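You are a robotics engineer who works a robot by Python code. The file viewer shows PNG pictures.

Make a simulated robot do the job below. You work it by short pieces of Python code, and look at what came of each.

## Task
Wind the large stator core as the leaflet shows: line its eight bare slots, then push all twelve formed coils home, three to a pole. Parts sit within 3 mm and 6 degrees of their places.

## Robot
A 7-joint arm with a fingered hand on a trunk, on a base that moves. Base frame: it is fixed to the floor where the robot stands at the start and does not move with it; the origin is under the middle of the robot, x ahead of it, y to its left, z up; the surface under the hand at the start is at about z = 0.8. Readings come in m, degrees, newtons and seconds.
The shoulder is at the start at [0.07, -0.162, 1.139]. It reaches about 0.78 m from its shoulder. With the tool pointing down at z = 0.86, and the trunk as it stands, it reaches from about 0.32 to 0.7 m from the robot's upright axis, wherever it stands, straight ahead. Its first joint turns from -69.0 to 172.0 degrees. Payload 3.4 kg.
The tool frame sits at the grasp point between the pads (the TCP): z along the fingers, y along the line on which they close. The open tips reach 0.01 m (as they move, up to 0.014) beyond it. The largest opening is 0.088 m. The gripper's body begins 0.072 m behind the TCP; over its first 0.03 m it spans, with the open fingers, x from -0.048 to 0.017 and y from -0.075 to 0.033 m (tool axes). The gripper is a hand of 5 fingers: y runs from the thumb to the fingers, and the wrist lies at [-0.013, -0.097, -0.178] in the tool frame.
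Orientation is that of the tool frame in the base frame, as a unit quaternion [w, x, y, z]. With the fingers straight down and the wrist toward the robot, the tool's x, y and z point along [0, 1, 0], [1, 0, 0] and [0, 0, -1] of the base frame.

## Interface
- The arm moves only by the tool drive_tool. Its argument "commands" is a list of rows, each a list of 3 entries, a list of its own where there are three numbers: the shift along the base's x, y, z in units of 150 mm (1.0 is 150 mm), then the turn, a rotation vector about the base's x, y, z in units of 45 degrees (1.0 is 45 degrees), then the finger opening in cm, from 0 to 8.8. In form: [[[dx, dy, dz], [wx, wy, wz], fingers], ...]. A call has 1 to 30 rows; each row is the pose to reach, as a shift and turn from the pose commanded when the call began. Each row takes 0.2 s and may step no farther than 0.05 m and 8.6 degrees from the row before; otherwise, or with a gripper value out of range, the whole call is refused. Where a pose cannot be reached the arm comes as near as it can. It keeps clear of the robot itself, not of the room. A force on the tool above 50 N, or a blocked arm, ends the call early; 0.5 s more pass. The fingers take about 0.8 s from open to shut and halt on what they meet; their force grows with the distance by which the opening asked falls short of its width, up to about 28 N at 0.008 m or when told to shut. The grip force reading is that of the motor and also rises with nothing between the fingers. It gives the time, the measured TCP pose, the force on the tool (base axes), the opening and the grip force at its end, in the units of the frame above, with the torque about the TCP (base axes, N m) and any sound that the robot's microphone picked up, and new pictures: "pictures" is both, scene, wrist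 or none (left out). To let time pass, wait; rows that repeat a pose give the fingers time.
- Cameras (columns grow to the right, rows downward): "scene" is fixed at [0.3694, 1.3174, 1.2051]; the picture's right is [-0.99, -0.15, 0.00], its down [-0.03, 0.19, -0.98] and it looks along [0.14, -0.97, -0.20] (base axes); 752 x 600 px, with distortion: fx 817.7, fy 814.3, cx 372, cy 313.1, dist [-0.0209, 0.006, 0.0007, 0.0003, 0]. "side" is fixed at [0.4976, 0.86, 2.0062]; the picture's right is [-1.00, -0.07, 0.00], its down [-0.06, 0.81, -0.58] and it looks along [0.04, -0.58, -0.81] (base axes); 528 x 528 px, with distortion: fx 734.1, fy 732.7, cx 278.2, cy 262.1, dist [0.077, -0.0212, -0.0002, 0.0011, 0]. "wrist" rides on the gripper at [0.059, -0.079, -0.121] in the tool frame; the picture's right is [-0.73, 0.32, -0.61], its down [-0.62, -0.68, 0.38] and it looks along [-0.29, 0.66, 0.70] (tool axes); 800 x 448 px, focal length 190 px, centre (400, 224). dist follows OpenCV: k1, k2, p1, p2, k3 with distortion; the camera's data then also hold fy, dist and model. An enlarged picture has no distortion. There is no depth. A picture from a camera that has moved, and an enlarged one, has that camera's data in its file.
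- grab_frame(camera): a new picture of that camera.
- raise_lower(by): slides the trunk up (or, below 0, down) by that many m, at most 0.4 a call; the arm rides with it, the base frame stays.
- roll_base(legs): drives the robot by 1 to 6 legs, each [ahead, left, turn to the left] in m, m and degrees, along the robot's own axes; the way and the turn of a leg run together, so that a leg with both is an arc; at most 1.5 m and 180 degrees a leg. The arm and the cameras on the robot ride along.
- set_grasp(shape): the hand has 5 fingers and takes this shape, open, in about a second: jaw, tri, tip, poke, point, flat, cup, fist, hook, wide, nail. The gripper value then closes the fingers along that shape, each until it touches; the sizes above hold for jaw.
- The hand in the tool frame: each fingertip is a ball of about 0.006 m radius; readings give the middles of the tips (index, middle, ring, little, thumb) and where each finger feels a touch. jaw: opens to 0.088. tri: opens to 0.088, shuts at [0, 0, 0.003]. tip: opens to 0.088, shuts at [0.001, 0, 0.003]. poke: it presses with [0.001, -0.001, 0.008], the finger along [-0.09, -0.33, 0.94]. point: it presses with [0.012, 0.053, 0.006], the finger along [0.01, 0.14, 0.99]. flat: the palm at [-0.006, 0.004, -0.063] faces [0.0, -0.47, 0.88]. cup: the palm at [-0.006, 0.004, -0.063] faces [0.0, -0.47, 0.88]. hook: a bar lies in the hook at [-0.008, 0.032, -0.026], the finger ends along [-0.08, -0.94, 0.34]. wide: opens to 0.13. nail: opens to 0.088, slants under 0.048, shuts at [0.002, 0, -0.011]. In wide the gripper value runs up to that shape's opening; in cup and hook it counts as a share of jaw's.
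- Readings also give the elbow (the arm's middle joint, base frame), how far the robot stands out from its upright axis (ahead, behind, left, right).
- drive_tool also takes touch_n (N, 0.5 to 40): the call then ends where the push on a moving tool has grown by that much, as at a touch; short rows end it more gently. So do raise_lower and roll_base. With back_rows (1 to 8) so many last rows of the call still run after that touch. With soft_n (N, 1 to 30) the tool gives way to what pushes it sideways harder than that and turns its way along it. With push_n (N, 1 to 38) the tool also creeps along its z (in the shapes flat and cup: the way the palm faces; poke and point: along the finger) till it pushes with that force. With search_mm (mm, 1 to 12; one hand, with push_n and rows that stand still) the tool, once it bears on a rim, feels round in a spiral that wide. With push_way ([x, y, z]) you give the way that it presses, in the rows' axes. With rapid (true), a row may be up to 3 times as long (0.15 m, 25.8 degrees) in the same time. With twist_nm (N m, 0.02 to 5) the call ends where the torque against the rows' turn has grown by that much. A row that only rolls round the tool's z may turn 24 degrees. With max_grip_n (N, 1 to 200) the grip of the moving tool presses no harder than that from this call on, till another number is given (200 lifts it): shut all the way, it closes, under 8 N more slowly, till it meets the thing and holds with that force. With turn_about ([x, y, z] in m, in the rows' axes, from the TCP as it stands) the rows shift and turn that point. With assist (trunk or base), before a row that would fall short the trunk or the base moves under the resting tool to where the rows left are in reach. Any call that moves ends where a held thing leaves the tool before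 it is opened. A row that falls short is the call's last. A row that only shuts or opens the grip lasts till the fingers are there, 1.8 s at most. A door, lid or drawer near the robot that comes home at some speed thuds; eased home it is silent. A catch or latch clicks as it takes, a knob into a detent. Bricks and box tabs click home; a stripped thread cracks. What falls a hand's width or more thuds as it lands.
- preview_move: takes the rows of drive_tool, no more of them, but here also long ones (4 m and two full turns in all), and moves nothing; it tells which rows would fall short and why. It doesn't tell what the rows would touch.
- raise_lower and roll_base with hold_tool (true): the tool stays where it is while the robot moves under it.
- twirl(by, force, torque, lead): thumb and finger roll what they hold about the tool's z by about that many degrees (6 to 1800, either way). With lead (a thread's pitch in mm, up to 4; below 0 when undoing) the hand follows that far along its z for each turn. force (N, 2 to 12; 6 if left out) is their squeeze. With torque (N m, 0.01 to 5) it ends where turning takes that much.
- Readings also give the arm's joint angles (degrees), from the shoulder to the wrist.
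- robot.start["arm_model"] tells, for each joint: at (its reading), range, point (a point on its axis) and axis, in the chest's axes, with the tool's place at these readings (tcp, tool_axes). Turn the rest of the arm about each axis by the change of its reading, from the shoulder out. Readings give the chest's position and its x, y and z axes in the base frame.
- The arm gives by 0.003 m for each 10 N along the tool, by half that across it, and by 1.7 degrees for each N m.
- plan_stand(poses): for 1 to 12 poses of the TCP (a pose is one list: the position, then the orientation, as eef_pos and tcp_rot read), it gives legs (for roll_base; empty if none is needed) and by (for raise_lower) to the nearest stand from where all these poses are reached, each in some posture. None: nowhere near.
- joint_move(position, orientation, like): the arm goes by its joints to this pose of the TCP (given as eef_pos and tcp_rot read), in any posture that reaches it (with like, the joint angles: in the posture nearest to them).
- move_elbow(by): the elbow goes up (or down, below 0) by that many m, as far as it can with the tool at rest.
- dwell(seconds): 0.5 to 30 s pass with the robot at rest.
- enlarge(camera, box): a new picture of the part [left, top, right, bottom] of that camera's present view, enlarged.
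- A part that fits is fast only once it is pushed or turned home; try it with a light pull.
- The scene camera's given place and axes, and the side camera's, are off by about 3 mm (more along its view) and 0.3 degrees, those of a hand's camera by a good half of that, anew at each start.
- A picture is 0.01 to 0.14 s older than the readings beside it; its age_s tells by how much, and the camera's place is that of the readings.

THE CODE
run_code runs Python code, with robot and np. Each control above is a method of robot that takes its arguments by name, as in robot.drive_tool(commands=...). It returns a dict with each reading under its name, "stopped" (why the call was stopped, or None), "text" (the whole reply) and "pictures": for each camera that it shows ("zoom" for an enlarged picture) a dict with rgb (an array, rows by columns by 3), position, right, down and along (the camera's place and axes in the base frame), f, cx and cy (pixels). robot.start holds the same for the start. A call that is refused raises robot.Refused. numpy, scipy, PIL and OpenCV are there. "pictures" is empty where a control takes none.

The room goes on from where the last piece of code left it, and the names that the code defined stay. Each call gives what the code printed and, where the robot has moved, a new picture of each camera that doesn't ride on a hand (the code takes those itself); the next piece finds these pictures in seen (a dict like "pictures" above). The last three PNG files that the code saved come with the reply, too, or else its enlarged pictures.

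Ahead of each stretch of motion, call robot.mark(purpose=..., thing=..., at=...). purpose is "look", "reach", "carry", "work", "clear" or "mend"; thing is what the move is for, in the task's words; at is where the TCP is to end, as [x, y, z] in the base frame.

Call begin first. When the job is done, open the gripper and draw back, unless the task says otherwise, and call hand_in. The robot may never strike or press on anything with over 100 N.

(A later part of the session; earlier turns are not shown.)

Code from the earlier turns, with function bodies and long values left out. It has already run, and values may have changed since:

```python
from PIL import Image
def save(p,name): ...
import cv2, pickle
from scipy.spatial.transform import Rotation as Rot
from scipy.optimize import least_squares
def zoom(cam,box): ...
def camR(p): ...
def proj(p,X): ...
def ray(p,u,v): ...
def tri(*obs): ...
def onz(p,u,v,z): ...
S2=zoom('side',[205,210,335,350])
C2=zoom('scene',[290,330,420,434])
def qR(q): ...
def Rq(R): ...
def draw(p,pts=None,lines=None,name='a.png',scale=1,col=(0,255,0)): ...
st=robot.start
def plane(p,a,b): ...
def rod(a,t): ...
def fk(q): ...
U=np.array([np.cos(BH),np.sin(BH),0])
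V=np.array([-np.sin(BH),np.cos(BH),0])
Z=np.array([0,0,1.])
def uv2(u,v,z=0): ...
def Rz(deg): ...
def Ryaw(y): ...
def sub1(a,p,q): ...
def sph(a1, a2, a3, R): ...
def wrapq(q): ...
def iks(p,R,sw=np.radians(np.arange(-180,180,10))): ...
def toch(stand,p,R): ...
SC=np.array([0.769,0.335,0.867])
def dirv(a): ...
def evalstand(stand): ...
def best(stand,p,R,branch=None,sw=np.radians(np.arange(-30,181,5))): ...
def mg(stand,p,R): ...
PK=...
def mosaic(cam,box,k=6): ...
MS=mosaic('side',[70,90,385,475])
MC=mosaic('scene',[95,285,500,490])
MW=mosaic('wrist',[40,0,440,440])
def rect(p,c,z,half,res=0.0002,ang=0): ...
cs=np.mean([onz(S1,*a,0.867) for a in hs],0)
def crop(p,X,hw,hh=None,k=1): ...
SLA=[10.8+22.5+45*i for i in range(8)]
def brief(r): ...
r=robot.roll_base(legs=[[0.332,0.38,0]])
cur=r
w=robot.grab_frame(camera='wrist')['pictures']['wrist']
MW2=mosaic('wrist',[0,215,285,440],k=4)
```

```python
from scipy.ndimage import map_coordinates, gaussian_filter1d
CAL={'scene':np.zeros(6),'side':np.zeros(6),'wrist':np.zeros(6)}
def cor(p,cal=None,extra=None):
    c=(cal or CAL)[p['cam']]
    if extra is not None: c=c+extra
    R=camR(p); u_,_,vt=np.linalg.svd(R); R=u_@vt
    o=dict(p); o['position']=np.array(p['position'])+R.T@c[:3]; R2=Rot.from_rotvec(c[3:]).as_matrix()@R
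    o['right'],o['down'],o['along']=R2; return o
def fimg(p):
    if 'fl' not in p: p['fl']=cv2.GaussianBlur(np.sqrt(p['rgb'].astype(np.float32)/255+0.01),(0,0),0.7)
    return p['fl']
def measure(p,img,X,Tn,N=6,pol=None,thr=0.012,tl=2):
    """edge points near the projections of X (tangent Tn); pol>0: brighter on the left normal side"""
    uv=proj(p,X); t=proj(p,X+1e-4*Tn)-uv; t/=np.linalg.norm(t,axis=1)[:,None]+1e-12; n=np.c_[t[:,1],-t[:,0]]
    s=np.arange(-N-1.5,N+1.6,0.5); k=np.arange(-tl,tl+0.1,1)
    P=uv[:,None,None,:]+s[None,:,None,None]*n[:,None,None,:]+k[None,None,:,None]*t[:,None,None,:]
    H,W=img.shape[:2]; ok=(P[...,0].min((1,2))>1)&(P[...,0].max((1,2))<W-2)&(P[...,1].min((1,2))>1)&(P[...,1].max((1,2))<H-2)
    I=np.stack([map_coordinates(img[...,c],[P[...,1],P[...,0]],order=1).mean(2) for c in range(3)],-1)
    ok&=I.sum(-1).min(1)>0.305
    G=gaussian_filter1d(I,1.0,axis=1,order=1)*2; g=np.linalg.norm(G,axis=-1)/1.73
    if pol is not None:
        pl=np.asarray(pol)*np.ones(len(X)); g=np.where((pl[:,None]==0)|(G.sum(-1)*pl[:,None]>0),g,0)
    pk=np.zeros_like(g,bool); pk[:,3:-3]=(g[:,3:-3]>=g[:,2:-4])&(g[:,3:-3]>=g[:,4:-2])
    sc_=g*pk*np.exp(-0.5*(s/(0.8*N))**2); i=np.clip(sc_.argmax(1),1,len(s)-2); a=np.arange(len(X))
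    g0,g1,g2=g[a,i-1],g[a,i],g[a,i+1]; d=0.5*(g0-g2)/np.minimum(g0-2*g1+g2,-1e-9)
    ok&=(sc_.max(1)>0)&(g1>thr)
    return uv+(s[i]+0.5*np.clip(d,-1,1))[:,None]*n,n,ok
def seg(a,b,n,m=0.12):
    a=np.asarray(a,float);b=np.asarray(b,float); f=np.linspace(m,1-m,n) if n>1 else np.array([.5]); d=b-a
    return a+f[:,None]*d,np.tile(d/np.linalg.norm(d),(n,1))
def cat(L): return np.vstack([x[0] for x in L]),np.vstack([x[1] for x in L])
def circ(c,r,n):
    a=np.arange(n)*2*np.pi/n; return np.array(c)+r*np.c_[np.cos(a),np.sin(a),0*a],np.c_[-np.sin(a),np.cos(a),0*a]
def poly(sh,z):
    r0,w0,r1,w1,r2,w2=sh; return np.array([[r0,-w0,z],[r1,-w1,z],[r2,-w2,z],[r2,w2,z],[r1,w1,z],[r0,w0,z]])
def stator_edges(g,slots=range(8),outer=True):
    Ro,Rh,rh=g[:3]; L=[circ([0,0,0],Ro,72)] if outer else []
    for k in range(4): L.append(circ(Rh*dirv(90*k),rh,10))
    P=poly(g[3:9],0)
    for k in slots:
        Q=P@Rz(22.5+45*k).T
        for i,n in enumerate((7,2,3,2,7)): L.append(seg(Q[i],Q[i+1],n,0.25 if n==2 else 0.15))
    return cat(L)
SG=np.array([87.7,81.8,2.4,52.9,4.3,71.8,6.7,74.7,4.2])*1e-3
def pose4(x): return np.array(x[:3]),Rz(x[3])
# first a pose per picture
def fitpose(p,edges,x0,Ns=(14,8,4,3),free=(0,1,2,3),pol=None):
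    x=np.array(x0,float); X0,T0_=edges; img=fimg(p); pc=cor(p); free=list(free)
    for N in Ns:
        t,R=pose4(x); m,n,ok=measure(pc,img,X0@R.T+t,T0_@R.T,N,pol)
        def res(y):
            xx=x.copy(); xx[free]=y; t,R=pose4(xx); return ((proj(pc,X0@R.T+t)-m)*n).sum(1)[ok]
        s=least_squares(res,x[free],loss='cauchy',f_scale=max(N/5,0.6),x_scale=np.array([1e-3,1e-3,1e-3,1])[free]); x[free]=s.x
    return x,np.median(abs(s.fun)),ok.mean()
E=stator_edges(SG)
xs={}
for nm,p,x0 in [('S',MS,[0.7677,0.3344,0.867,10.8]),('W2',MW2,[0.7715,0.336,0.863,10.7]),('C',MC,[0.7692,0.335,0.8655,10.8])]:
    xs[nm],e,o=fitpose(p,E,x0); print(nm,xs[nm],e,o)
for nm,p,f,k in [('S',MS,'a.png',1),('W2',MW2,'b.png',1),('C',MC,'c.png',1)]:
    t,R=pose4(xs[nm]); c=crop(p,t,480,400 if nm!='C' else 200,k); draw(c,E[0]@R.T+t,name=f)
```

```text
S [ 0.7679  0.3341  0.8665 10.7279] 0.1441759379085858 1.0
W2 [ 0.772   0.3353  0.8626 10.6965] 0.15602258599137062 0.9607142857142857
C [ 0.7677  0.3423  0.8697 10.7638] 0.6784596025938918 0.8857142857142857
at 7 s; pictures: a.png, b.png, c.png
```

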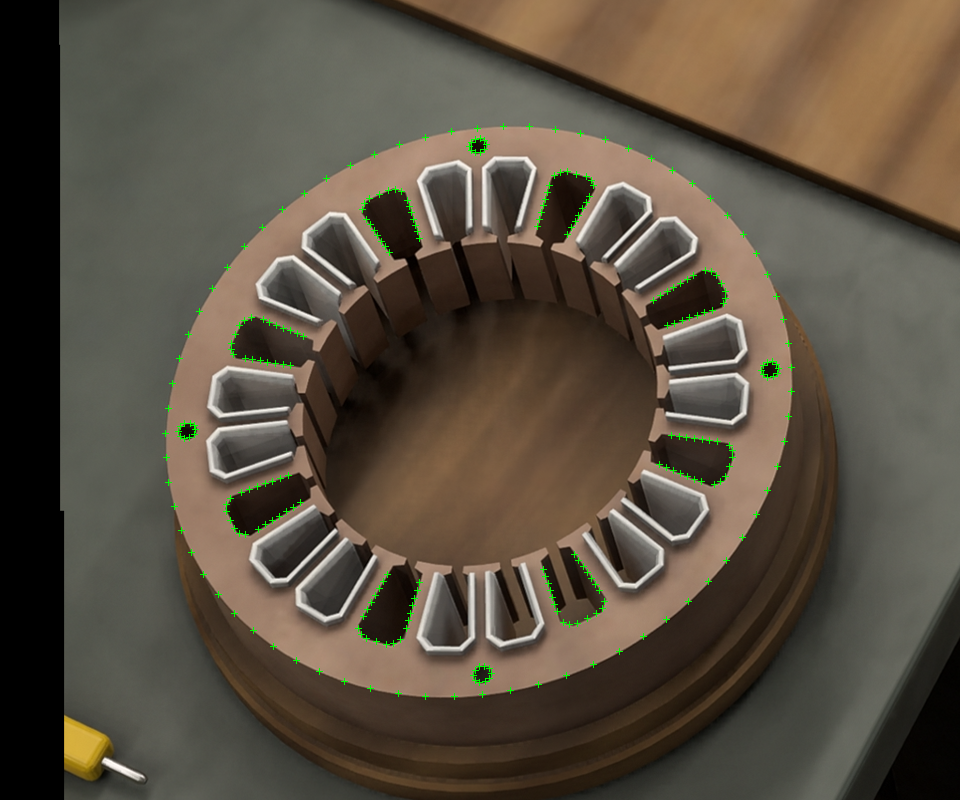

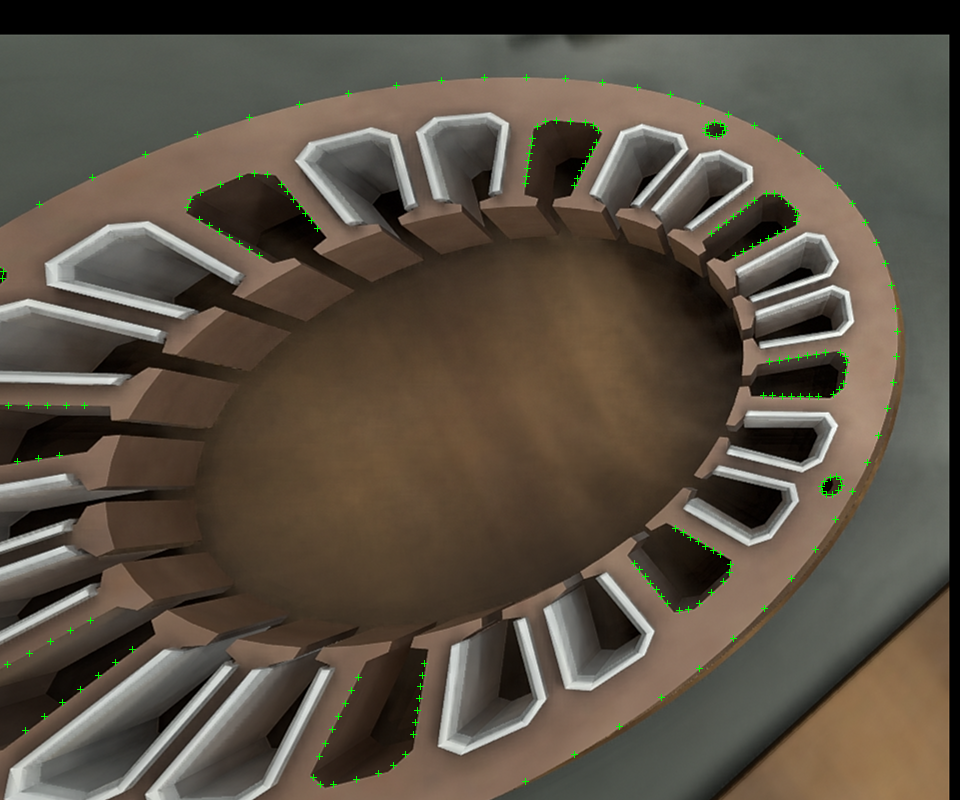

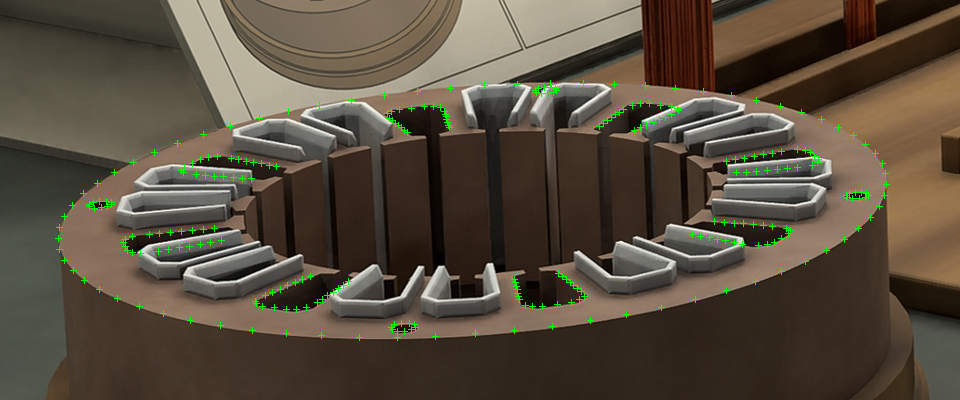

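```python
def quads(A,B):
    T=[]
    for i in range(len(A)-1): T+= [[A[i],A[i+1],B[i+1]],[A[i],B[i+1],B[i]]]
    return np.array(T)
def visible(o,X,T,eps=0.0008):
    d=X-o; L=np.linalg.norm(d,axis=1); d=d/L[:,None]
    e1=T[:,1]-T[:,0]; e2=T[:,2]-T[:,0]; s=o-T[:,0]; q=np.cross(s,e1)
    a=d@np.cross(e2,e1).T; a=np.where(abs(a)<1e-14,1e-14,a)
    u=(d@np.cross(e2,s).T)/a; v=(d@q.T)/a; t=(e2*q).sum(1)[None]/a
    return ~((u>=0)&(v>=0)&(u+v<=1)&(t>0)&(t<L[:,None]-eps)).any(1)
RL=0.0635
# liner: body polygon, collar polygon, height, collar height, taper
LG=np.array([53.3,4.0,71.6,6.35,74.3,4.0, 53.1,5.1,72.0,7.5,75.4,4.5, 44.0,3.4,0.3])*1e-3
def offs(sh,d): 
    r0,w0,r1,w1,r2,w2=sh; return [r0,w0+d,r1+0.3*d,w1+1.04*d,r2+d,w2+0.45*d]
def liner_model(g):
    o=np.array([RL,0,0]); H,hc,tp=g[12:15]
    B0=poly(offs(g[:6],-tp),0)-o; B1=poly(g[:6],0.006)-o; B2=poly(g[:6],H-hc)-o
    C0=poly(g[6:12],H-hc)-o; C1=poly(g[6:12],H-0.0004)-o; CI=poly(offs(g[6:12],-0.0013),H-0.0004)-o
    T=np.vstack([quads(B0,B1),quads(B1,B2),quads(B2,C0),quads(C0,C1),quads(C1,CI)])
    L=[];kind=[]
    for i in range(6): L.append(seg(B1[i],B2[i],8)); kind+= [('v',i)]*8
    for i,n in enumerate((6,1,3,1,6)):
        for nm,P in (('b',B0),('c0',C0),('c1',C1)): L.append(seg(P[i],P[i+1],n,0.15)); kind+=[(nm,i)]*n
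    X,Tn=cat(L); return X,Tn,kind,T
NRM=np.array([dirv(a) for a in (-97.5,-41,0,41,97.5)])
def liner_sel(g,t,R,o,occ=None):
    X,Tn,kind,T=liner_model(g); ol=R.T@(o-t); ok=visible(ol,X,T); vd=ol/np.linalg.norm(ol); fr=NRM@vd
    for j,(k,i) in enumerate(kind):
        if k=='v' and 0<i<5: ok[j]&=(fr[i-1]*fr[i]<0)
        if k=='v' and i in (0,5): ok[j]&= ((vd[1]*(1 if i==5 else -1)<0) if vd[0]<0 else True) and abs(fr[0 if i==0 else 4])>0.15
        if k in('b','c0'): ok[j]&=fr[i]>0.12
        if k=='c1': ok[j]&=fr[i]<-0.05
    if occ is not None and len(occ): ok&=visible(o,X@R.T+t,occ)
    return ok
def show(views,name,cols=None):
    ims=[np.asarray(v) for v in views]; cols=cols or len(ims); h=max(i.shape[0] for i in ims); w=max(i.shape[1] for i in ims)
    rows=-(-len(ims)//cols); A=np.zeros((rows*h,cols*w,3),np.uint8)
    for k,i in enumerate(ims): A[k//cols*h:k//cols*h+i.shape[0],k%cols*w:k%cols*w+i.shape[1]]=i
    Image.fromarray(A).save(name)
def dots(p,X,col=(0,255,0),im=None,r=1):
    im=im if im is not None else p['rgb'].copy()
    for u,v in proj(p,X):
        if abs(u)<1e4 and abs(v)<1e4: cv2.circle(im,(int(round(u*16)),int(round(v*16))),int(r*16),col,-1,cv2.LINE_AA,4)
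    return im
# first shift cameras so that they agree on the stator
for cam,nm,p in (('side','S',MS),('scene','C',MC)):
    CAL[cam][:3]=camR(p)@(xs['W2'][:3]-xs[nm][:3])
print(CAL)
l1=tri((cor(S2),153,499),(cor(C2),165,518))[0]; l8=tri((cor(S2),368,106),(cor(C2),634,265))[0]; print(l1,l8)
LP=np.array([np.r_[(l1+(l8-l1)*i/7+0.0102*U-0.0037*V),-20] for i in range(8)])
X,Tn,kind,T=liner_model(LG); ims=[]
for p in (MS,MC,MW):
    for i in (0,7):
        t,R=pose4(LP[i]); pc=cor(p); c=crop(pc,t+0.02*Z,130,130,1.5); ok=liner_sel(LG,t,R,pc['position']); ims.append(dots(c,(X@R.T+t)[ok]))
show(ims,'a.png',3)
```

```text
{'scene': array([-0.0033,  0.0054,  0.0089,  0.    ,  0.    ,  0.    ]), 'side': array([-0.0042,  0.003 ,  0.0027,  0.    ,  0.    ,  0.    ]), 'wrist': array([0., 0., 0., 0., 0., 0.])}
[0.6192 0.1971 0.8104] [ 0.5277 -0.0528  0.8111]
at 7 s; pictures: a.png
```

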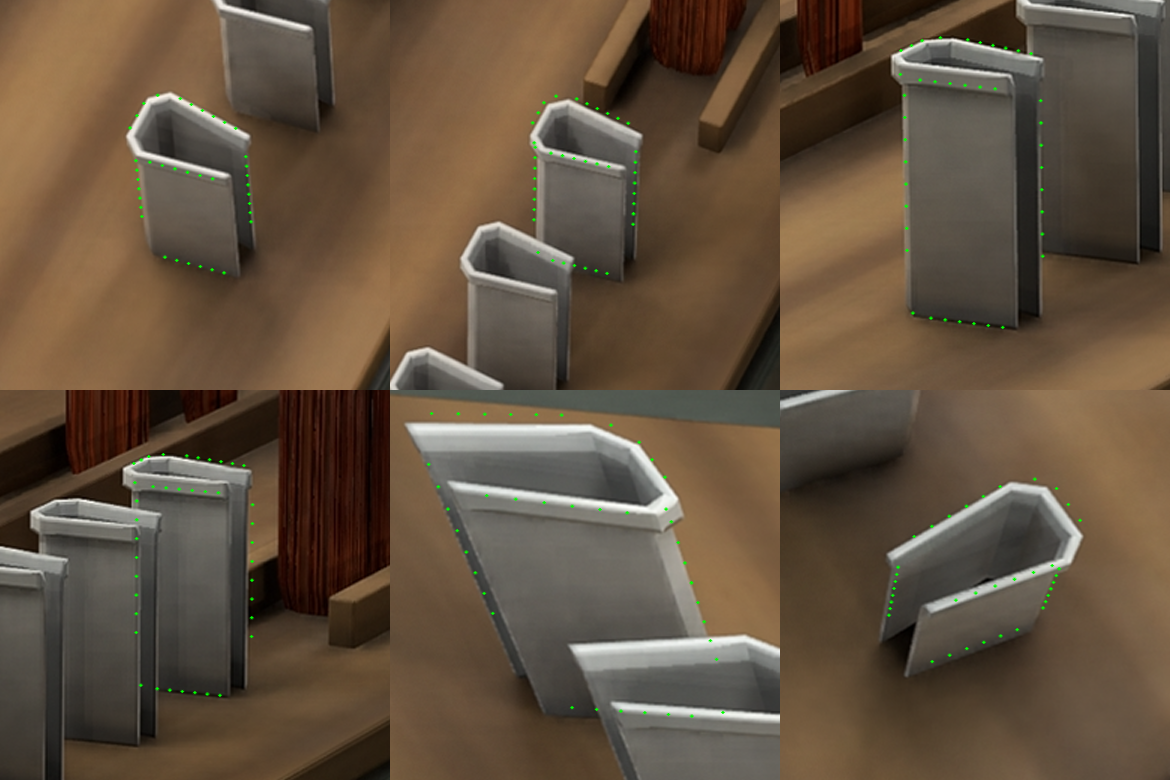

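```python
def liner_model(g):
    o=np.array([RL,0,0]); H,hc,tp=g[12:15]
    B0=poly(offs(g[:6],-tp),0)-o; B1=poly(g[:6],0.006)-o; B2=poly(g[:6],H-hc)-o
    C0=poly(g[6:12],H-hc)-o; C1=poly(g[6:12],H-0.0004)-o; CI=poly(offs(g[6:12],-0.0013),H-0.0004)-o
    T=np.vstack([quads(B0,B1),quads(B1,B2),quads(B2,C0),quads(C0,C1),quads(C1,CI)])
    L=[];kind=[]
    for i in range(6): L.append(seg(B1[i],B2[i],8)); kind+= [('v',i)]*8
    for i,s in ((0,1),(5,-1)):
        d=np.array([0,s*0.0004,0]); L.append(seg(B1[i]+d,B2[i]+d,8)); kind+=[('vi',i)]*8
    for i,n in enumerate((6,1,3,1,6)):
        for nm,P in (('b',B0),('c0',C0),('c1',C1)): L.append(seg(P[i],P[i+1],n,0.15)); kind+=[(nm,i)]*n
    X,Tn=cat(L); return X,Tn,kind,T
def liner_sel(g,t,R,o,occ=None):
    X,Tn,kind,T=liner_model(g); ol=R.T@(o-t); ok=visible(ol,X,T,0.002); vd=ol/np.linalg.norm(ol); fr=NRM@vd
    for j,(k,i) in enumerate(kind):
        if k=='v' and 0<i<5: ok[j]&=(fr[i-1]*fr[i]<0)
        if k=='v' and i in (0,5): f=fr[0 if i==0 else 4]; ok[j]&=(f<-0.1 or (f>0.1 and vd[0]>=0))
        if k=='vi': ok[j]&=(fr[0 if i==0 else 4]>0.1 and vd[0]<0)
        if k in('b','c0'): ok[j]&=fr[i]>0.12
        if k=='c1': ok[j]&=fr[i]<-0.05
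    if occ is not None and len(occ): ok&=visible(o,X@R.T+t,occ)
    return ok
SP=xs['W2'].copy()
WV=[MW,MW2]; WN=np.zeros((2,6))
def pack(): return np.r_[CAL['scene'],CAL['side'],CAL['wrist'],SP,SG,LG,LP[:,[0,1,3]].ravel(),LP[0,2],WN.ravel()]
def unpack(x):
    cal={'scene':x[:6],'side':x[6:12],'wrist':x[12:18]}; lp=np.zeros((8,4)); lp[:,[0,1,3]]=x[46:70].reshape(8,3); lp[:,2]=x[70]
    return cal,x[18:22],x[22:31],x[31:46],lp,x[71:].reshape(-1,6)
def vcor(p,cal,wn):
    for i,w in enumerate(WV):
        if w is p: return cor(p,cal,wn[i])
    return cor(p,cal)
def joint(items,Ns,extra=None):
    global CAL,SP,SG,LG,LP,WN
    sig=np.r_[[3e-3,3e-3,6e-3],[5e-3]*3,[3e-3,3e-3,6e-3],[5e-3]*3,[1.7e-3,1.7e-3,3e-3],[3e-3]*3]
    for N in Ns:
        x0=pack(); cal,sp,sg,lg,lp,wn=unpack(x0); obs=[]
        X,Tn,kind,T=liner_model(lg); TT=[T@pose4(l)[1].T+l[:3] for l in lp]
        for p,what in items:
            pc=vcor(p,cal,wn); img=fimg(p)
            for wh in what:
                if wh=='st':
                    t,R=pose4(sp); Xs,Ts=stator_edges(sg); m,n,ok=measure(pc,img,Xs@R.T+t,Ts@R.T,min(N,6))
                else:
                    t,R=pose4(lp[wh]); m,n,ok=measure(pc,img,X@R.T+t,Tn@R.T,N,thr=0.008)
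                    ok&=liner_sel(lg,t,R,pc['position'],np.vstack([TT[j] for j in range(8) if j!=wh and abs(j-wh)<4]))
                obs.append((p,wh,m,n,ok))
        def res(x,parts=False):
            cal,sp,sg,lg,lp,wn=unpack(x); X=liner_model(lg)[0]; Xs=stator_edges(sg)[0]; pcs={id(p):vcor(p,cal,wn) for p,_ in items}; o=[]
            for p,wh,m,n,ok in obs:
                t,R=pose4(sp if wh=='st' else lp[wh]); e=((proj(pcs[id(p)],(Xs if wh=='st' else X)[ok]@R.T+t)-m[ok])*n[ok]).sum(1)
                fs=max(N/5,0.6); o.append(e if parts else 0.5*np.sign(e)*fs*np.sqrt(np.log1p((e/fs)**2)))
            if parts: return o
            o+=[x[:18]/sig,(wn/np.r_[[3e-4]*3,[7e-4]*3]).ravel(),(x[22:46]-x0[22:46])/3e-4]
            if extra: o.append(extra(cal,wn))
            return np.concatenate(o)
        sc_=np.full(len(x0),1e-3); sc_[21]=1; sc_[48:70:3]=1
        s=least_squares(res,x0,x_scale=sc_,max_nfev=8); CAL,SP,SG,LG,LP,WN=unpack(s.x.copy())
    print([(p['cam'],wh,round(float(np.median(abs(e))),2)) for (p,wh,*_),e in zip(obs,res(s.x,True)) if len(e)])
    print('CAL',{k:v*1000 for k,v in CAL.items()}); print('SP',SP,'SG',SG*1000); print('LG',LG*1000); print(LP); print('WN',WN*1000)
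items=[(MS,['st']+list(range(8))),(MC,['st']+list(range(8))),(MW,list(range(8))),(MW2,['st'])]
joint(items,(12,9,6,4,3))
X,Tn,kind,T=liner_model(LG); ims=[]
for p in (MS,MC,MW):
    for i in (0,7):
        t,R=pose4(LP[i]); pc=vcor(p,CAL,WN); c=crop(pc,t+0.02*Z,130,130,1.5); ok=liner_sel(LG,t,R,pc['position']); ims.append(dots(c,(X@R.T+t)[ok]))
show(ims,'a.png',3)
```

```text
[('side', 'st', 0.13), ('side', 0, 0.15), ('side', 1, 0.17), ('side', 2, 0.16), ('side', 3, 0.14), ('side', 4, 0.13), ('side', 5, 0.16), ('side', 6, 0.2), ('side', 7, 0.21), ('scene', 'st', 0.12), ('scene', 0, 0.14), ('scene', 1, 0.13), ('scene', 2, 0.12), ('scene', 3, 0.11), ('scene', 4, 0.16), ('scene', 5, 0.11), ('scene', 6, 0.1), ('scene', 7, 0.33), ('wrist', 0, 0.24), ('wrist', 1, 0.19), ('wrist', 2, 0.15), ('wrist', 3, 0.16), ('wrist', 4, 0.12), ('wrist', 5, 0.16), ('wrist', 6, 0.15), ('wrist', 7, 0.29), ('wrist', 'st', 0.15)]
CAL {'scene': array([-2.263 , -0.4172,  4.4758,  4.0585, -1.6131,  0.5567]), 'side': array([-0.7368,  1.0559,  0.4639,  1.3704,  0.988 ,  0.2967]), 'wrist': array([-0.2265,  0.5973, -2.3747, -0.1852,  0.3119, -0.2298])}
SP [ 0.7699  0.336   0.8638 10.7448] SG [87.7812 81.8171  2.4029 52.8936  4.3412 71.801   6.7819 74.747   4.151 ]
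LG [53.158   3.3993 72.0357  6.3612 74.2879  4.2962 53.1312  4.9421 71.556   7.2984 75.5314  4.0079 43.9863  0.4133 -0.7553]
[[  0.6251   0.1902   0.8109 -20.5811]
 [  0.612    0.1546   0.8109 -20.608 ]
 [  0.5989   0.119    0.8109 -20.6473]
 [  0.5858   0.0835   0.8109 -20.5005]
 [  0.5727   0.0479   0.8109 -20.4522]
 [  0.5597   0.0123   0.8109 -20.5869]
 [  0.5465  -0.0233   0.8109 -20.0063]
 [  0.5334  -0.0589   0.8109 -19.3653]]
WN [[ 0.0165  0.0566  0.0758  0.2581 -0.2579 -0.2902]
 [-0.0234 -0.0382 -0.0994 -0.2681  0.2746  0.2777]]
at 7 s; pictures: a.png
```

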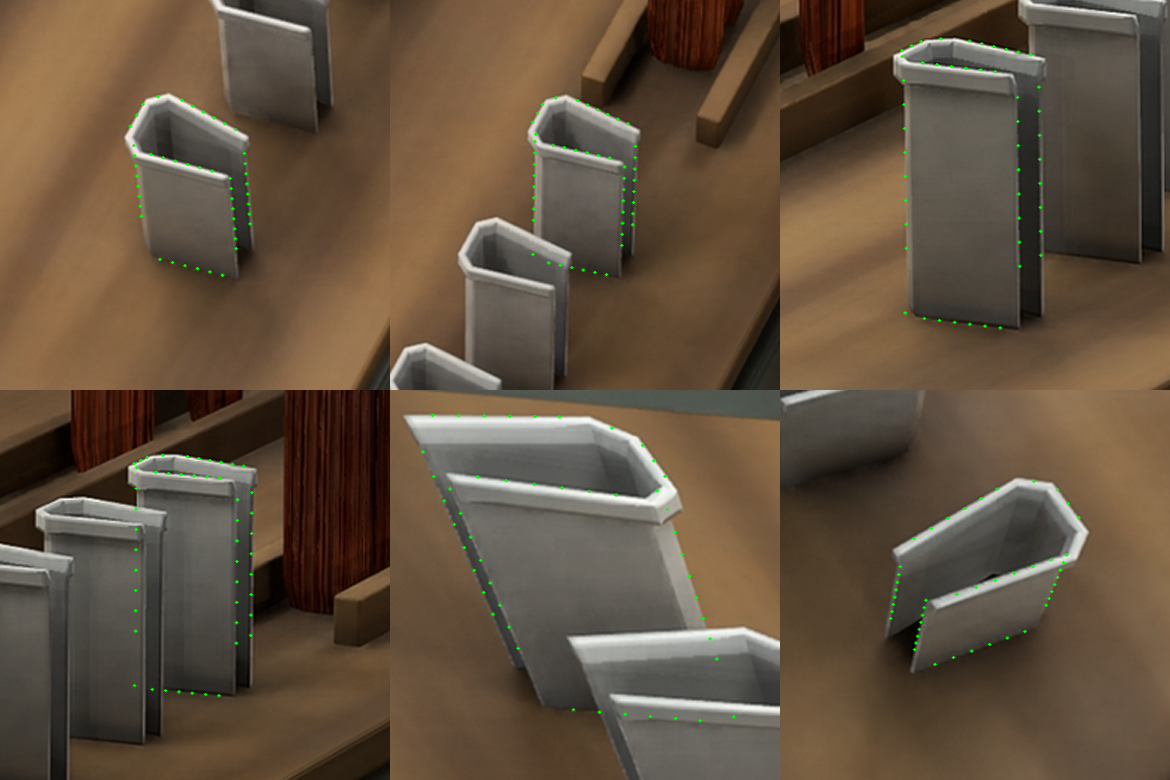

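```python
def liner_sel(g,t,R,o,occ=None):
    X,Tn,kind,T=liner_model(g); ol=R.T@(o-t); ok=visible(ol,X,T,0.002); vd=ol/np.linalg.norm(ol); fr=NRM@vd
    for j,(k,i) in enumerate(kind):
        if k=='v' and 0<i<5: ok[j]&=(fr[i-1]*fr[i]<0)
        if k=='v' and i in (0,5): f=fr[0 if i==0 else 4]; ok[j]&=(vd[0]>=0 and f>0.1)
        if k=='vi': f=fr[0 if i==0 else 4]; ok[j]&=(vd[0]<0 or f<-0.1)
        if k in('b','c0'): ok[j]&=fr[i]>0.12
        if k=='c1': ok[j]&=fr[i]<-0.05
    if occ is not None and len(occ): ok&=visible(o,X@R.T+t,occ)
    return ok
LG=np.array([53.2,3.9,71.7,6.36,74.3,3.9, 53.1,4.95,71.9,7.4,75.5,4.3, 44.0,3.4,0.3])*1e-3
LP[:,3]=-20.5
joint(items,(3,3,2.5))
X,Tn,kind,T=liner_model(LG); ims=[]
for p,i in ((MC,0),(MW,7)):
    t,R=pose4(LP[i]); pc=vcor(p,CAL,WN); c=crop(pc,t+0.022*Z,90,115,3.5); ok=liner_sel(LG,t,R,pc['position']); ims.append(dots(c,(X@R.T+t)[ok]))
show(ims,'a.png',2)
```

```text
[('side', 'st', 0.12), ('side', 0, 0.17), ('side', 1, 0.16), ('side', 2, 0.15), ('side', 3, 0.12), ('side', 4, 0.16), ('side', 5, 0.23), ('side', 6, 0.27), ('side', 7, 0.31), ('scene', 'st', 0.12), ('scene', 0, 0.15), ('scene', 1, 0.12), ('scene', 2, 0.15), ('scene', 3, 0.1), ('scene', 4, 0.15), ('scene', 5, 0.16), ('scene', 6, 0.1), ('scene', 7, 0.22), ('wrist', 0, 0.13), ('wrist', 1, 0.23), ('wrist', 2, 0.15), ('wrist', 3, 0.17), ('wrist', 4, 0.16), ('wrist', 5, 0.1), ('wrist', 6, 0.16), ('wrist', 7, 0.19), ('wrist', 'st', 0.14)]
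CAL {'scene': array([-2.265 , -0.4819,  4.6111,  4.1005, -1.663 ,  0.4694]), 'side': array([-0.8475,  1.2434,  0.5762,  1.1827,  0.865 ,  0.1926]), 'wrist': array([-0.1983,  0.6346, -2.471 , -0.3307,  0.1085,  0.0106])}
SP [ 0.7698  0.3359  0.8638 10.744 ] SG [87.776  81.8124  2.4026 52.8937  4.3409 71.7954  6.7818 74.7424  4.1532]
LG [53.0882  3.5748 71.7209  6.4918 74.2907  4.2819 53.098   4.9731 71.9306  7.3957 75.5716  4.3299 44.0334  3.7349 -0.41  ]
[[  0.625    0.1901   0.8108 -20.6612]
 [  0.612    0.1545   0.8108 -20.594 ]
 [  0.5989   0.119    0.8108 -20.6086]
 [  0.5858   0.0834   0.8108 -20.4584]
 [  0.5727   0.0478   0.8108 -20.3848]
 [  0.5596   0.0123   0.8108 -20.4264]
 [  0.5465  -0.0233   0.8108 -19.9418]
 [  0.5333  -0.0591   0.8108 -19.8771]]
WN [[ 0.03    0.048   0.06    0.1666 -0.2328 -0.2084]
 [-0.0361 -0.0283 -0.0846 -0.1845  0.2385  0.2089]]
at 7 s; pictures: a.png
```

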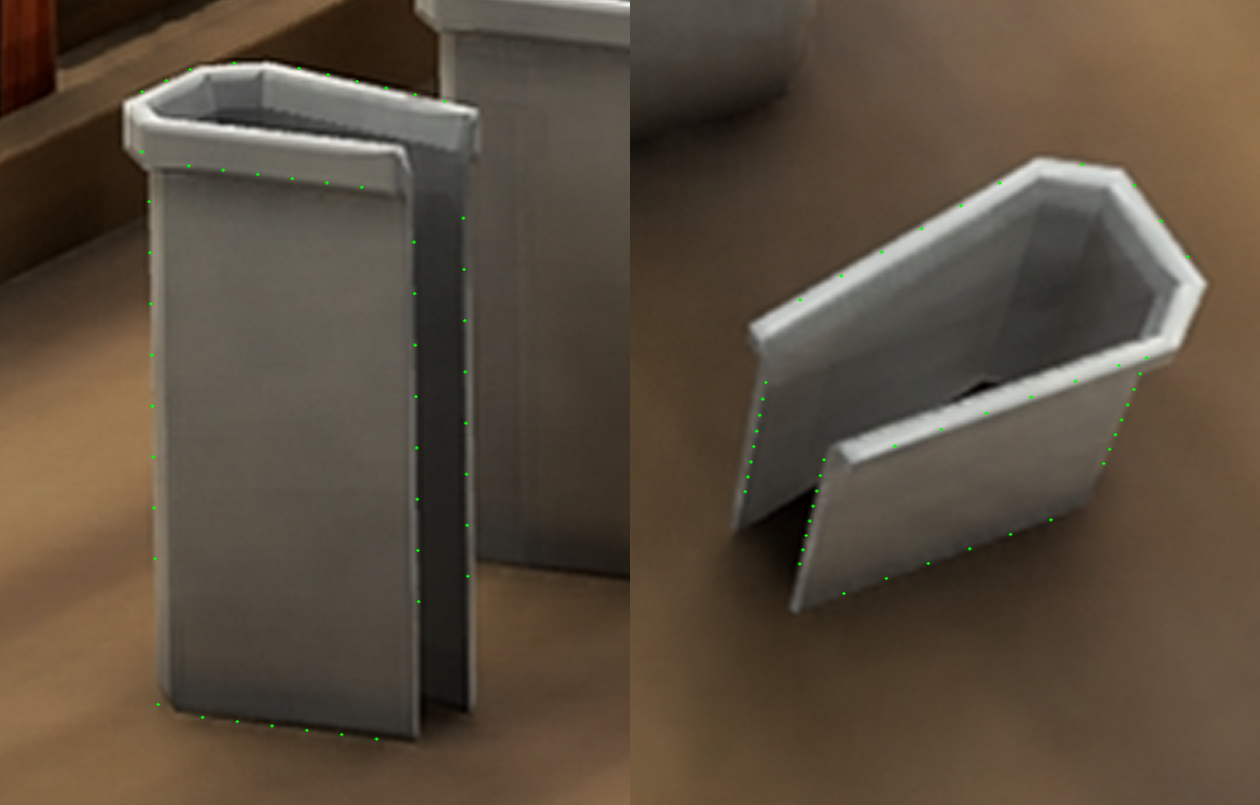

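```python
import inspect
def liner_model(g):
    o=np.array([RL,0,0]); H,hc,tp=g[12:15]; tp=0
    B0=poly(offs(g[:6],-tp),0)-o; B1=poly(g[:6],0.004)-o; B2=poly(g[:6],H-hc)-o
    C0=poly(g[6:12],H-hc)-o; C1=poly(g[6:12],H-0.0004)-o; CI=poly(offs(g[6:12],-0.0013),H-0.0004)-o
    T=np.vstack([quads(B0,B2),quads(B2,C0),quads(C0,C1),quads(C1,CI)])
    L=[];kind=[]
    for i in range(6): L.append(seg(B0[i],B2[i],12,0.06)); kind+= [('v',i)]*12
    for i,s in ((0,1),(5,-1)):
        d=np.array([0,s*0.0008,0]); L.append(seg(B0[i]+d,B2[i]+d,12,0.06)); kind+=[('vi',i)]*12
    for i,n in enumerate((8,1,3,1,8)):
        for nm,P in (('b',B0),('c0',C0),('c1',C1)): L.append(seg(P[i],P[i+1],n,0.12)); kind+=[(nm,i)]*n
    X,Tn=cat(L); return X,Tn,kind,T
LG[1]=0.00397; LG[14]=0; LP[:,3]=-20.2
joint(items,(3,2.5,2))
def pose(r=None):
    r=r or cur; return np.array(r['eef_pos']),qR(r['tcp_rot'])
def yawof(R): return np.degrees(np.arctan2(R[1,1],R[0,1]))
def rows_of(P,Rs,G,p0=None,R0_=None):
    if p0 is None: p0,R0_=pose()
    return [[list(map(float,(p-p0)/0.15)),list(map(float,Rot.from_matrix(R@R0_.T).as_rotvec()/(np.pi/4))),float(g)] for p,R,g in zip(P,Rs,G)]
robot.mark(purpose='reach',thing='slot liner 1',at=[0.533,-0.059,0.85])
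cur=robot.set_grasp(shape='tip'); print(cur['text'])
P=[LP[7,:3]+0.07*Z,LP[7,:3]+0.038*Z,LP[7,:3]+0.12*Z]; Rs=[Ryaw(-20.2)]*3
for a in (-11.7,33.3,78.3,123.3,168.3):
    P.append(SP[:3]+RL*dirv(a)+0.045*Z); Rs.append(Ryaw(a))
P.append(LP[2,:3]+0.038*Z); Rs.append(Ryaw(159.8))
pv=robot.preview_move(commands=rows_of(P,Rs,[3.6]*len(P))); print(pv['text'])
```

```text
[('side', 'st', 0.12), ('side', 0, 0.15), ('side', 1, 0.11), ('side', 2, 0.14), ('side', 3, 0.11), ('side', 4, 0.15), ('side', 5, 0.2), ('side', 6, 0.17), ('side', 7, 0.19), ('scene', 'st', 0.12), ('scene', 0, 0.13), ('scene', 1, 0.11), ('scene', 2, 0.08), ('scene', 3, 0.08), ('scene', 4, 0.12), ('scene', 5, 0.13), ('scene', 6, 0.1), ('scene', 7, 0.25), ('wrist', 0, 0.11), ('wrist', 1, 0.17), ('wrist', 2, 0.2), ('wrist', 3, 0.16), ('wrist', 4, 0.15), ('wrist', 5, 0.16), ('wrist', 6, 0.17), ('wrist', 7, 0.15), ('wrist', 'st', 0.14)]
CAL {'scene': array([-1.9854, -0.2516,  4.2434,  4.2179, -1.3286,  0.5089]), 'side': array([-0.7386,  0.777 ,  0.0313,  1.4359,  1.0671,  0.6272]), 'wrist': array([-0.2387,  0.5281, -2.1686, -0.5742, -0.1454,  0.5776])}
SP [ 0.7701  0.3358  0.8633 10.7681] SG [87.8434 81.8721  2.4049 52.8939  4.3393 71.8411  6.787  74.7978  4.1622]
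LG [53.0758  3.9496 71.6231  6.5611 74.2266  4.3963 53.062   5.2782 72.0211  7.6936 75.6916  4.4605 44.0115  3.6398  0.    ]
[[  0.6252   0.19     0.8103 -20.5787]
 [  0.6121   0.1545   0.8103 -20.5605]
 [  0.599    0.1189   0.8103 -20.6174]
 [  0.5859   0.0833   0.8103 -20.5158]
 [  0.5729   0.0477   0.8103 -20.214 ]
 [  0.5598   0.0121   0.8103 -20.2989]
 [  0.5467  -0.0235   0.8103 -19.762 ]
 [  0.5336  -0.0591   0.8103 -19.6956]]
WN [[ 0.0134  0.0125  0.0396  0.128  -0.2158 -0.206 ]
 [-0.0207  0.004  -0.0611 -0.1592  0.208   0.2374]]
time_s: 8.3
eef_pos: [0.8608, 0.2148, 1.0479]
tcp_rot: [-0.002, 0.707, 0.707, 0.0]
wrist_force: [-0.2, 0.4, 0.2]
wrist_torque: [-0.01, -0.03, 0.01]
gripper_width: 0.0858
finger_force: 0.1
shape: tip
fingertips: [[0.0001, 0.0479, 0.0023], [-0.007, -0.0025, -0.0356], [-0.0208, -0.0061, -0.0422], [-0.031, -0.0068, -0.0459], [-0.0002, -0.0501, 0.0006]]
joint angles: [72.9, 50.3, -97.6, 107.5, 35.3, -59.6, 75.9]
elbow: [0.615, 0.0001, 1.3097]
trunk travel left (down, up): [-0.862, 0.078]
robot x, y, heading: [0.3416, 0.3802, 0.1]
stands out: [0.578, 0.261, 0.261, 0.45]
chest position: [0.3378, 0.3767, 1.3769]
chest axes: [[1.0, 0.002, -0.0007], [-0.002, 1.0, 0.0018], [0.0007, -0.0018, 1.0]]
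every row is in reach
fingertips at the last pose, as now bent (base frame): [[0.552, 0.136, 0.847], [0.602, 0.125, 0.885], [0.61, 0.137, 0.892], [0.614, 0.146, 0.896], [0.644, 0.102, 0.848]]
at 8 s; pictures: scene, side
```

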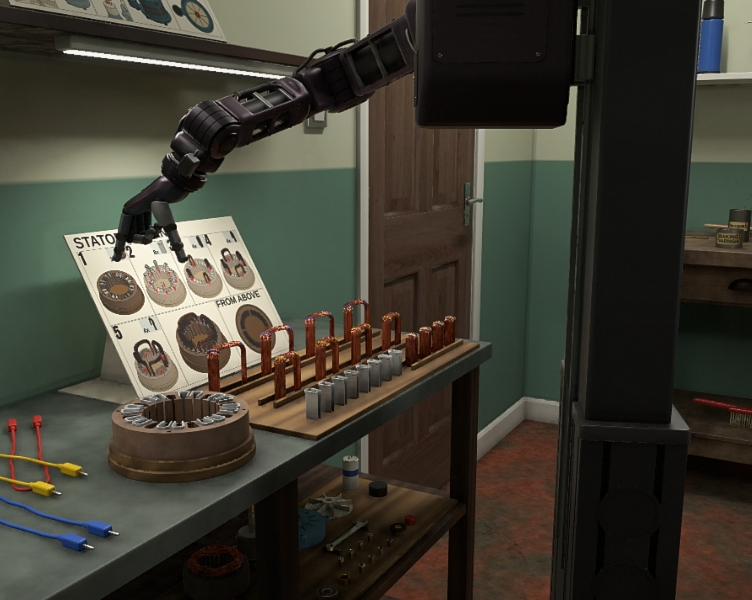

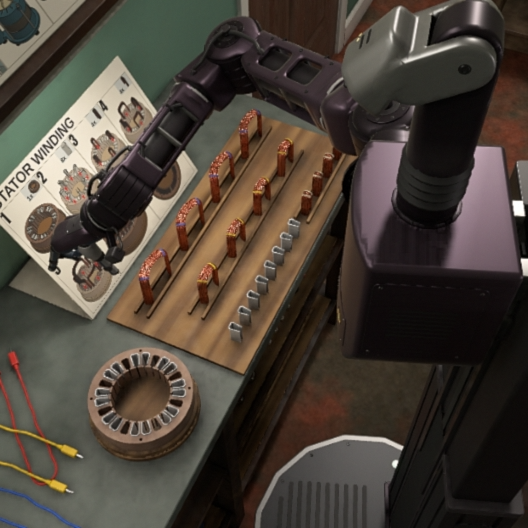

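```python
from scipy.spatial.transform import Slerp
GR=[8.6]
def plan(wps,vmax=0.042,wmax=8.2,blend=0.03,ease=True):
    """wps: list of (pos,R,opening). Rounded polyline from the present pose, cut in rows."""
    p0,R0_=pose(); W=[(p0,R0_,GR[0])]+[(np.array(p,float),R,g) for p,R,g in wps]
    P=[];Q=[];G=[]
    for (a,Ra,ga),(b,Rb,gb) in zip(W[:-1],W[1:]):
        rv=Rot.from_matrix(Rb@Ra.T).as_rotvec(); c=max(np.linalg.norm(b-a),np.degrees(np.linalg.norm(rv))/wmax*vmax*0.5,0.002); n=max(int(c/0.001),2)
        f=np.arange(n)/n; P.append(a+f[:,None]*(b-a)); Q.append((Rot.from_rotvec(f[:,None]*rv)*Rot.from_matrix(Ra)).as_matrix()); G.append(ga+f*(gb-ga))
    P=np.vstack(P+[W[-1][0][None]]); Q=np.concatenate(Q+[W[-1][1][None]]); G=np.r_[np.concatenate(G),W[-1][2]]
    if len(wps)>1 and blend>0:
        k=min(int(blend/0.001),len(P)//2-1)
        if k>1:
            ker=np.hanning(2*k+1); ker/=ker.sum(); Pp=np.vstack([2*P[0]-P[k:0:-1],P,2*P[-1]-P[-2:-k-2:-1]])
            P=np.stack([np.convolve(Pp[:,j],ker,'valid') for j in range(3)],1)
    Q=Rot.from_matrix(Q); c=np.maximum(np.linalg.norm(np.diff(P,axis=0),axis=1)/vmax,np.degrees((Q[1:]*Q[:-1].inv()).magnitude())/wmax)
    s=np.r_[0,np.cumsum(c+1e-9)]; n=int(np.ceil(s[-1]+(1.0 if ease else 0))); w=np.ones(n)
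    if ease and n>=3: w[0]=0.6; w[-1]=0.4
    ss=np.cumsum(w)/w.sum()*s[-1]; ss[-1]=s[-1]
    return [np.array([np.interp(x,s,P[:,j]) for j in range(3)]) for x in ss],list(Slerp(s,Q)(ss).as_matrix()),list(np.interp(ss,s,G))
def go(wps,vmax=0.042,wmax=8.2,blend=0.03,ease=True,hold=0,quiet=False,check=False,**kw):
    global cur
    P,Rs,G=plan(wps,vmax,wmax,blend,ease); P+=P[-1:]*hold; Rs+=Rs[-1:]*hold; G+=G[-1:]*hold
    p0,R0_=pose()
    if check:
        k=np.unique(np.linspace(0,len(P)-1,min(len(P),30)).round().astype(int))
        tx=robot.preview_move(commands=rows_of([P[i] for i in k],[Rs[i] for i in k],[G[i] for i in k]))['text']
        if not tx.startswith('every row'): raise RuntimeError(tx)
    for i in range(0,len(P),30):
        cur=robot.drive_tool(commands=rows_of(P[i:i+30],Rs[i:i+30],G[i:i+30],p0,R0_),**kw); p0,R0_=P[min(i+29,len(P)-1)],Rs[min(i+29,len(P)-1)]
        if cur['stopped']: break
    GR[0]=G[-1]; p,R=pose()
    if not quiet: print('rows',len(P),'stop',cur['stopped'],'err mm',((p-P[-1])*1000).round(1),'deg',np.degrees(Rot.from_matrix(R@Rs[-1].T).as_rotvec()).round(2),'F',cur['wrist_force'],'w',cur['gripper_width'],'ff',cur['finger_force'],'t',cur['time_s'])
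    return cur
ZB=LP[0,2]; HL=0.044
robot.mark(purpose='reach',thing='slot liner 1',at=list(map(float,LP[7,:3]+0.04*Z)))
go([(LP[7,:3]+0.13*Z+0.03*V+0.02*U,Ryaw(-20.2),3.8),(LP[7,:3]+(HL+0.02)*Z,Ryaw(-20.2),3.6)],blend=0.05,check=True)
print(cur['text'])
def wz(X,half=67):
    """wrist enlargement round a point"""
    b=robot.grab_frame(camera='wrist')['pictures']['wrist']; b['cam']='wrist'; u,v=proj(cor(b),X)[0]; hh=half*0.56
    u=np.clip(u,half,800-half); v=np.clip(v,hh,448-hh); p=zoom('wrist',[u-half,v-hh,u+half,v+hh]); p['state']=pose(); return p
def fz(cam,X,k=6):
    b=dict(st['pictures'][cam]); b['cam']=cam; H,W=b['rgb'].shape[:2]; u,v=proj(cor(b),X)[0]; a,c=W/k/2,H/k/2
    u=np.clip(u,a,W-a); v=np.clip(v,c,H-c); p=zoom(cam,[u-a,v-c,u+a,v+c]); p['state']=pose(); return p
def tipsw(r=None):
    r=r or cur; p,R=pose(r); return np.array(r['fingertips'])@R.T+p
def ball(p,c,r,im,col=(255,255,0)):
    d=c-p['position']; d/=np.linalg.norm(d); a=np.cross(d,Z+0.01*U); a/=np.linalg.norm(a); b=np.cross(d,a); t=np.arange(24)*np.pi/12
    return dots(p,c+r*(np.cos(t)[:,None]*a+np.sin(t)[:,None]*b),col,im)
W3=wz(pose()[0]-0.02*Z,110); C3=fz('scene',pose()[0]-0.01*Z); S3=fz('side',pose()[0]-0.01*Z)
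X,Tn,kind,T=liner_model(LG)
for p,f in ((W3,'a.png'),(C3,'b.png'),(S3,'c.png')):
    pc=cor(p); t,R=pose4(LP[7]); im=dots(pc,(X@R.T+t)[liner_sel(LG,t,R,pc['position'])])
    for c in tipsw()[[0,4]]: im=ball(pc,c,0.006,im)
    show([im],f)
```

```text
rows 13 stop None err mm [-3.3 -0.6  2.5] deg [ 0.04 -0.25 -0.  ] F [-0.3, 0.9, -0.3] w 0.0363 ff 0.0 t 12.0
time_s: 12.0
eef_pos: [0.5303, -0.0597, 0.8768]
tcp_rot: [0.001, 0.82, 0.572, 0.002]
wrist_force: [-0.3, 0.9, -0.3]
wrist_torque: [-0.02, -0.03, -0.01]
gripper_width: 0.0363
finger_force: 0.0
shape: tip
fingertips: [[0.0004, 0.0243, 0.0028], [-0.0067, -0.0032, -0.039], [-0.0207, -0.0066, -0.0457], [-0.0301, -0.0061, -0.0516], [0.0007, -0.0254, 0.0037]]
joint angles: [27.4, 82.6, -115.2, 100.3, -48.1, -44.5, 156.2]
elbow: [0.4251, -0.0809, 1.3151]
joints allow a turn about the tool's z of: [110.0, -30.0]
trunk travel left (down, up): [-0.862, 0.078]
robot x, y, heading: [0.3416, 0.3802, 0.1]
stands out: [0.261, 0.261, 0.261, 0.527]
chest position: [0.3383, 0.3779, 1.3757]
chest axes: [[1.0, 0.002, 0.0004], [-0.002, 1.0, 0.0025], [-0.0004, -0.0025, 1.0]]
at 12 s; pictures: scene, side, a.png, b.png, c.png
```

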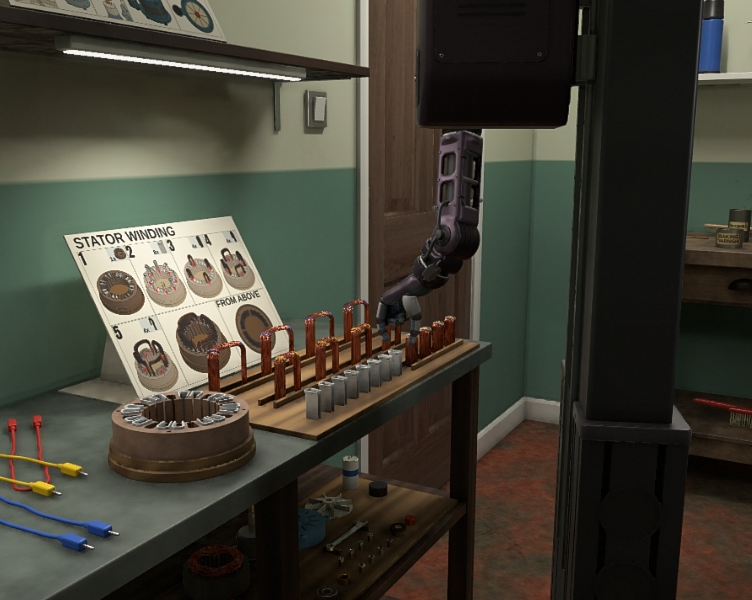

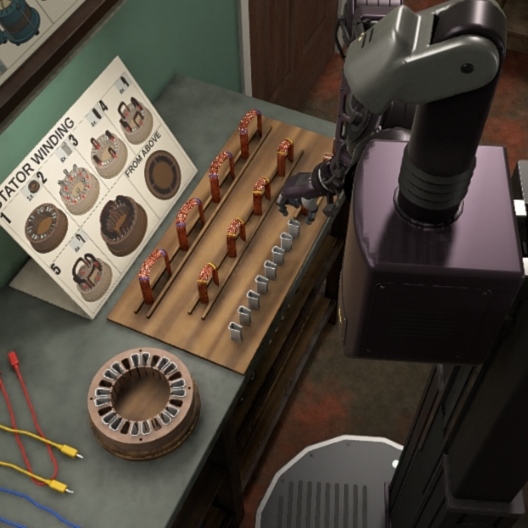

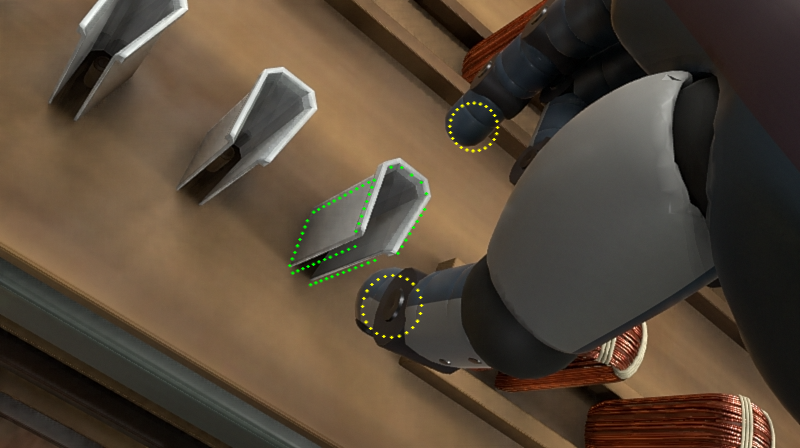

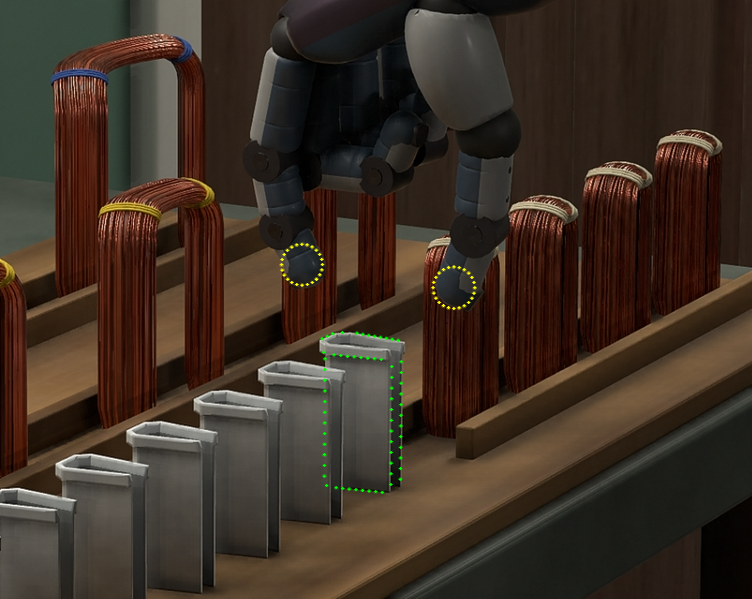

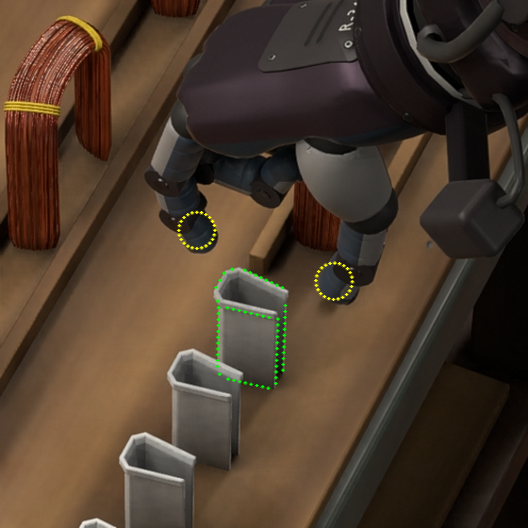

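```python
WV.append(W3); WN=np.vstack([WN,np.zeros(6)]); items.append((W3,[5,6,7]))
joint(items,(9,6,4,3,2))
W3b=wz(pose()[0]+0.0*Z,67)
ims=[]
for p,k in ((W3b,2),(C3,4),(S3,4)):
    pc=cor(p)
    for c in tipsw()[[0,4]]:
        cc=crop(pc,c,200//k,200//k,k); cc['rgb']=(255*(cc['rgb']/255.)**0.55).astype(np.uint8); ims.append(ball(cc,c,0.006,cc['rgb'].copy()))
show([ims[i] for i in (0,2,4,1,3,5)],'a.png',3)
```

```text
[('side', 'st', 0.11), ('side', 0, 0.2), ('side', 1, 0.15), ('side', 2, 0.16), ('side', 3, 0.14), ('side', 4, 0.17), ('side', 5, 0.19), ('side', 6, 0.21), ('side', 7, 0.29), ('scene', 'st', 0.11), ('scene', 0, 0.16), ('scene', 1, 0.11), ('scene', 2, 0.11), ('scene', 3, 0.12), ('scene', 4, 0.16), ('scene', 5, 0.14), ('scene', 6, 0.13), ('scene', 7, 0.19), ('wrist', 0, 0.18), ('wrist', 1, 0.27), ('wrist', 2, 0.19), ('wrist', 3, 0.15), ('wrist', 4, 0.16), ('wrist', 5, 0.15), ('wrist', 6, 0.19), ('wrist', 7, 0.2), ('wrist', 'st', 0.14), ('wrist', 5, 0.24), ('wrist', 6, 0.2), ('wrist', 7, 0.55)]
CAL {'scene': array([-2.3822, -0.725 ,  8.2284,  4.076 , -1.4738,  0.5893]), 'side': array([-1.3628,  0.4357,  3.1809,  0.2235,  0.9071,  0.4044]), 'wrist': array([ 1.3932,  2.3196, -1.2879, -1.0776, -0.7434, -0.0314])}
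SP [ 0.7704  0.3332  0.8636 10.7583] SG [87.7118 81.7485  2.401  52.8934  4.3428 71.7354  6.7769 74.6798  4.1539]
LG [53.1344  3.9955 71.5843  6.5854 74.2846  4.3758 53.0967  5.0391 71.9928  7.4534 75.6075  4.3956 44.0364  3.7169  0.    ]
[[  0.6257   0.1874   0.8106 -20.556 ]
 [  0.6126   0.1518   0.8106 -20.4819]
 [  0.5995   0.1163   0.8106 -20.5287]
 [  0.5865   0.0807   0.8106 -20.4767]
 [  0.5734   0.0452   0.8106 -20.4039]
 [  0.5603   0.0096   0.8106 -20.2366]
 [  0.5472  -0.026    0.8106 -19.9336]
 [  0.5341  -0.0617   0.8106 -20.2867]]
WN [[ 0.1265 -0.1234  0.1528 -0.1514 -0.3954 -0.2783]
 [ 0.0565 -0.0559 -0.1039 -0.1989  0.2278  0.2305]
 [-0.1397  0.2513 -0.0616  0.2917  0.1273  0.0461]]
at 12 s; pictures: a.png
```

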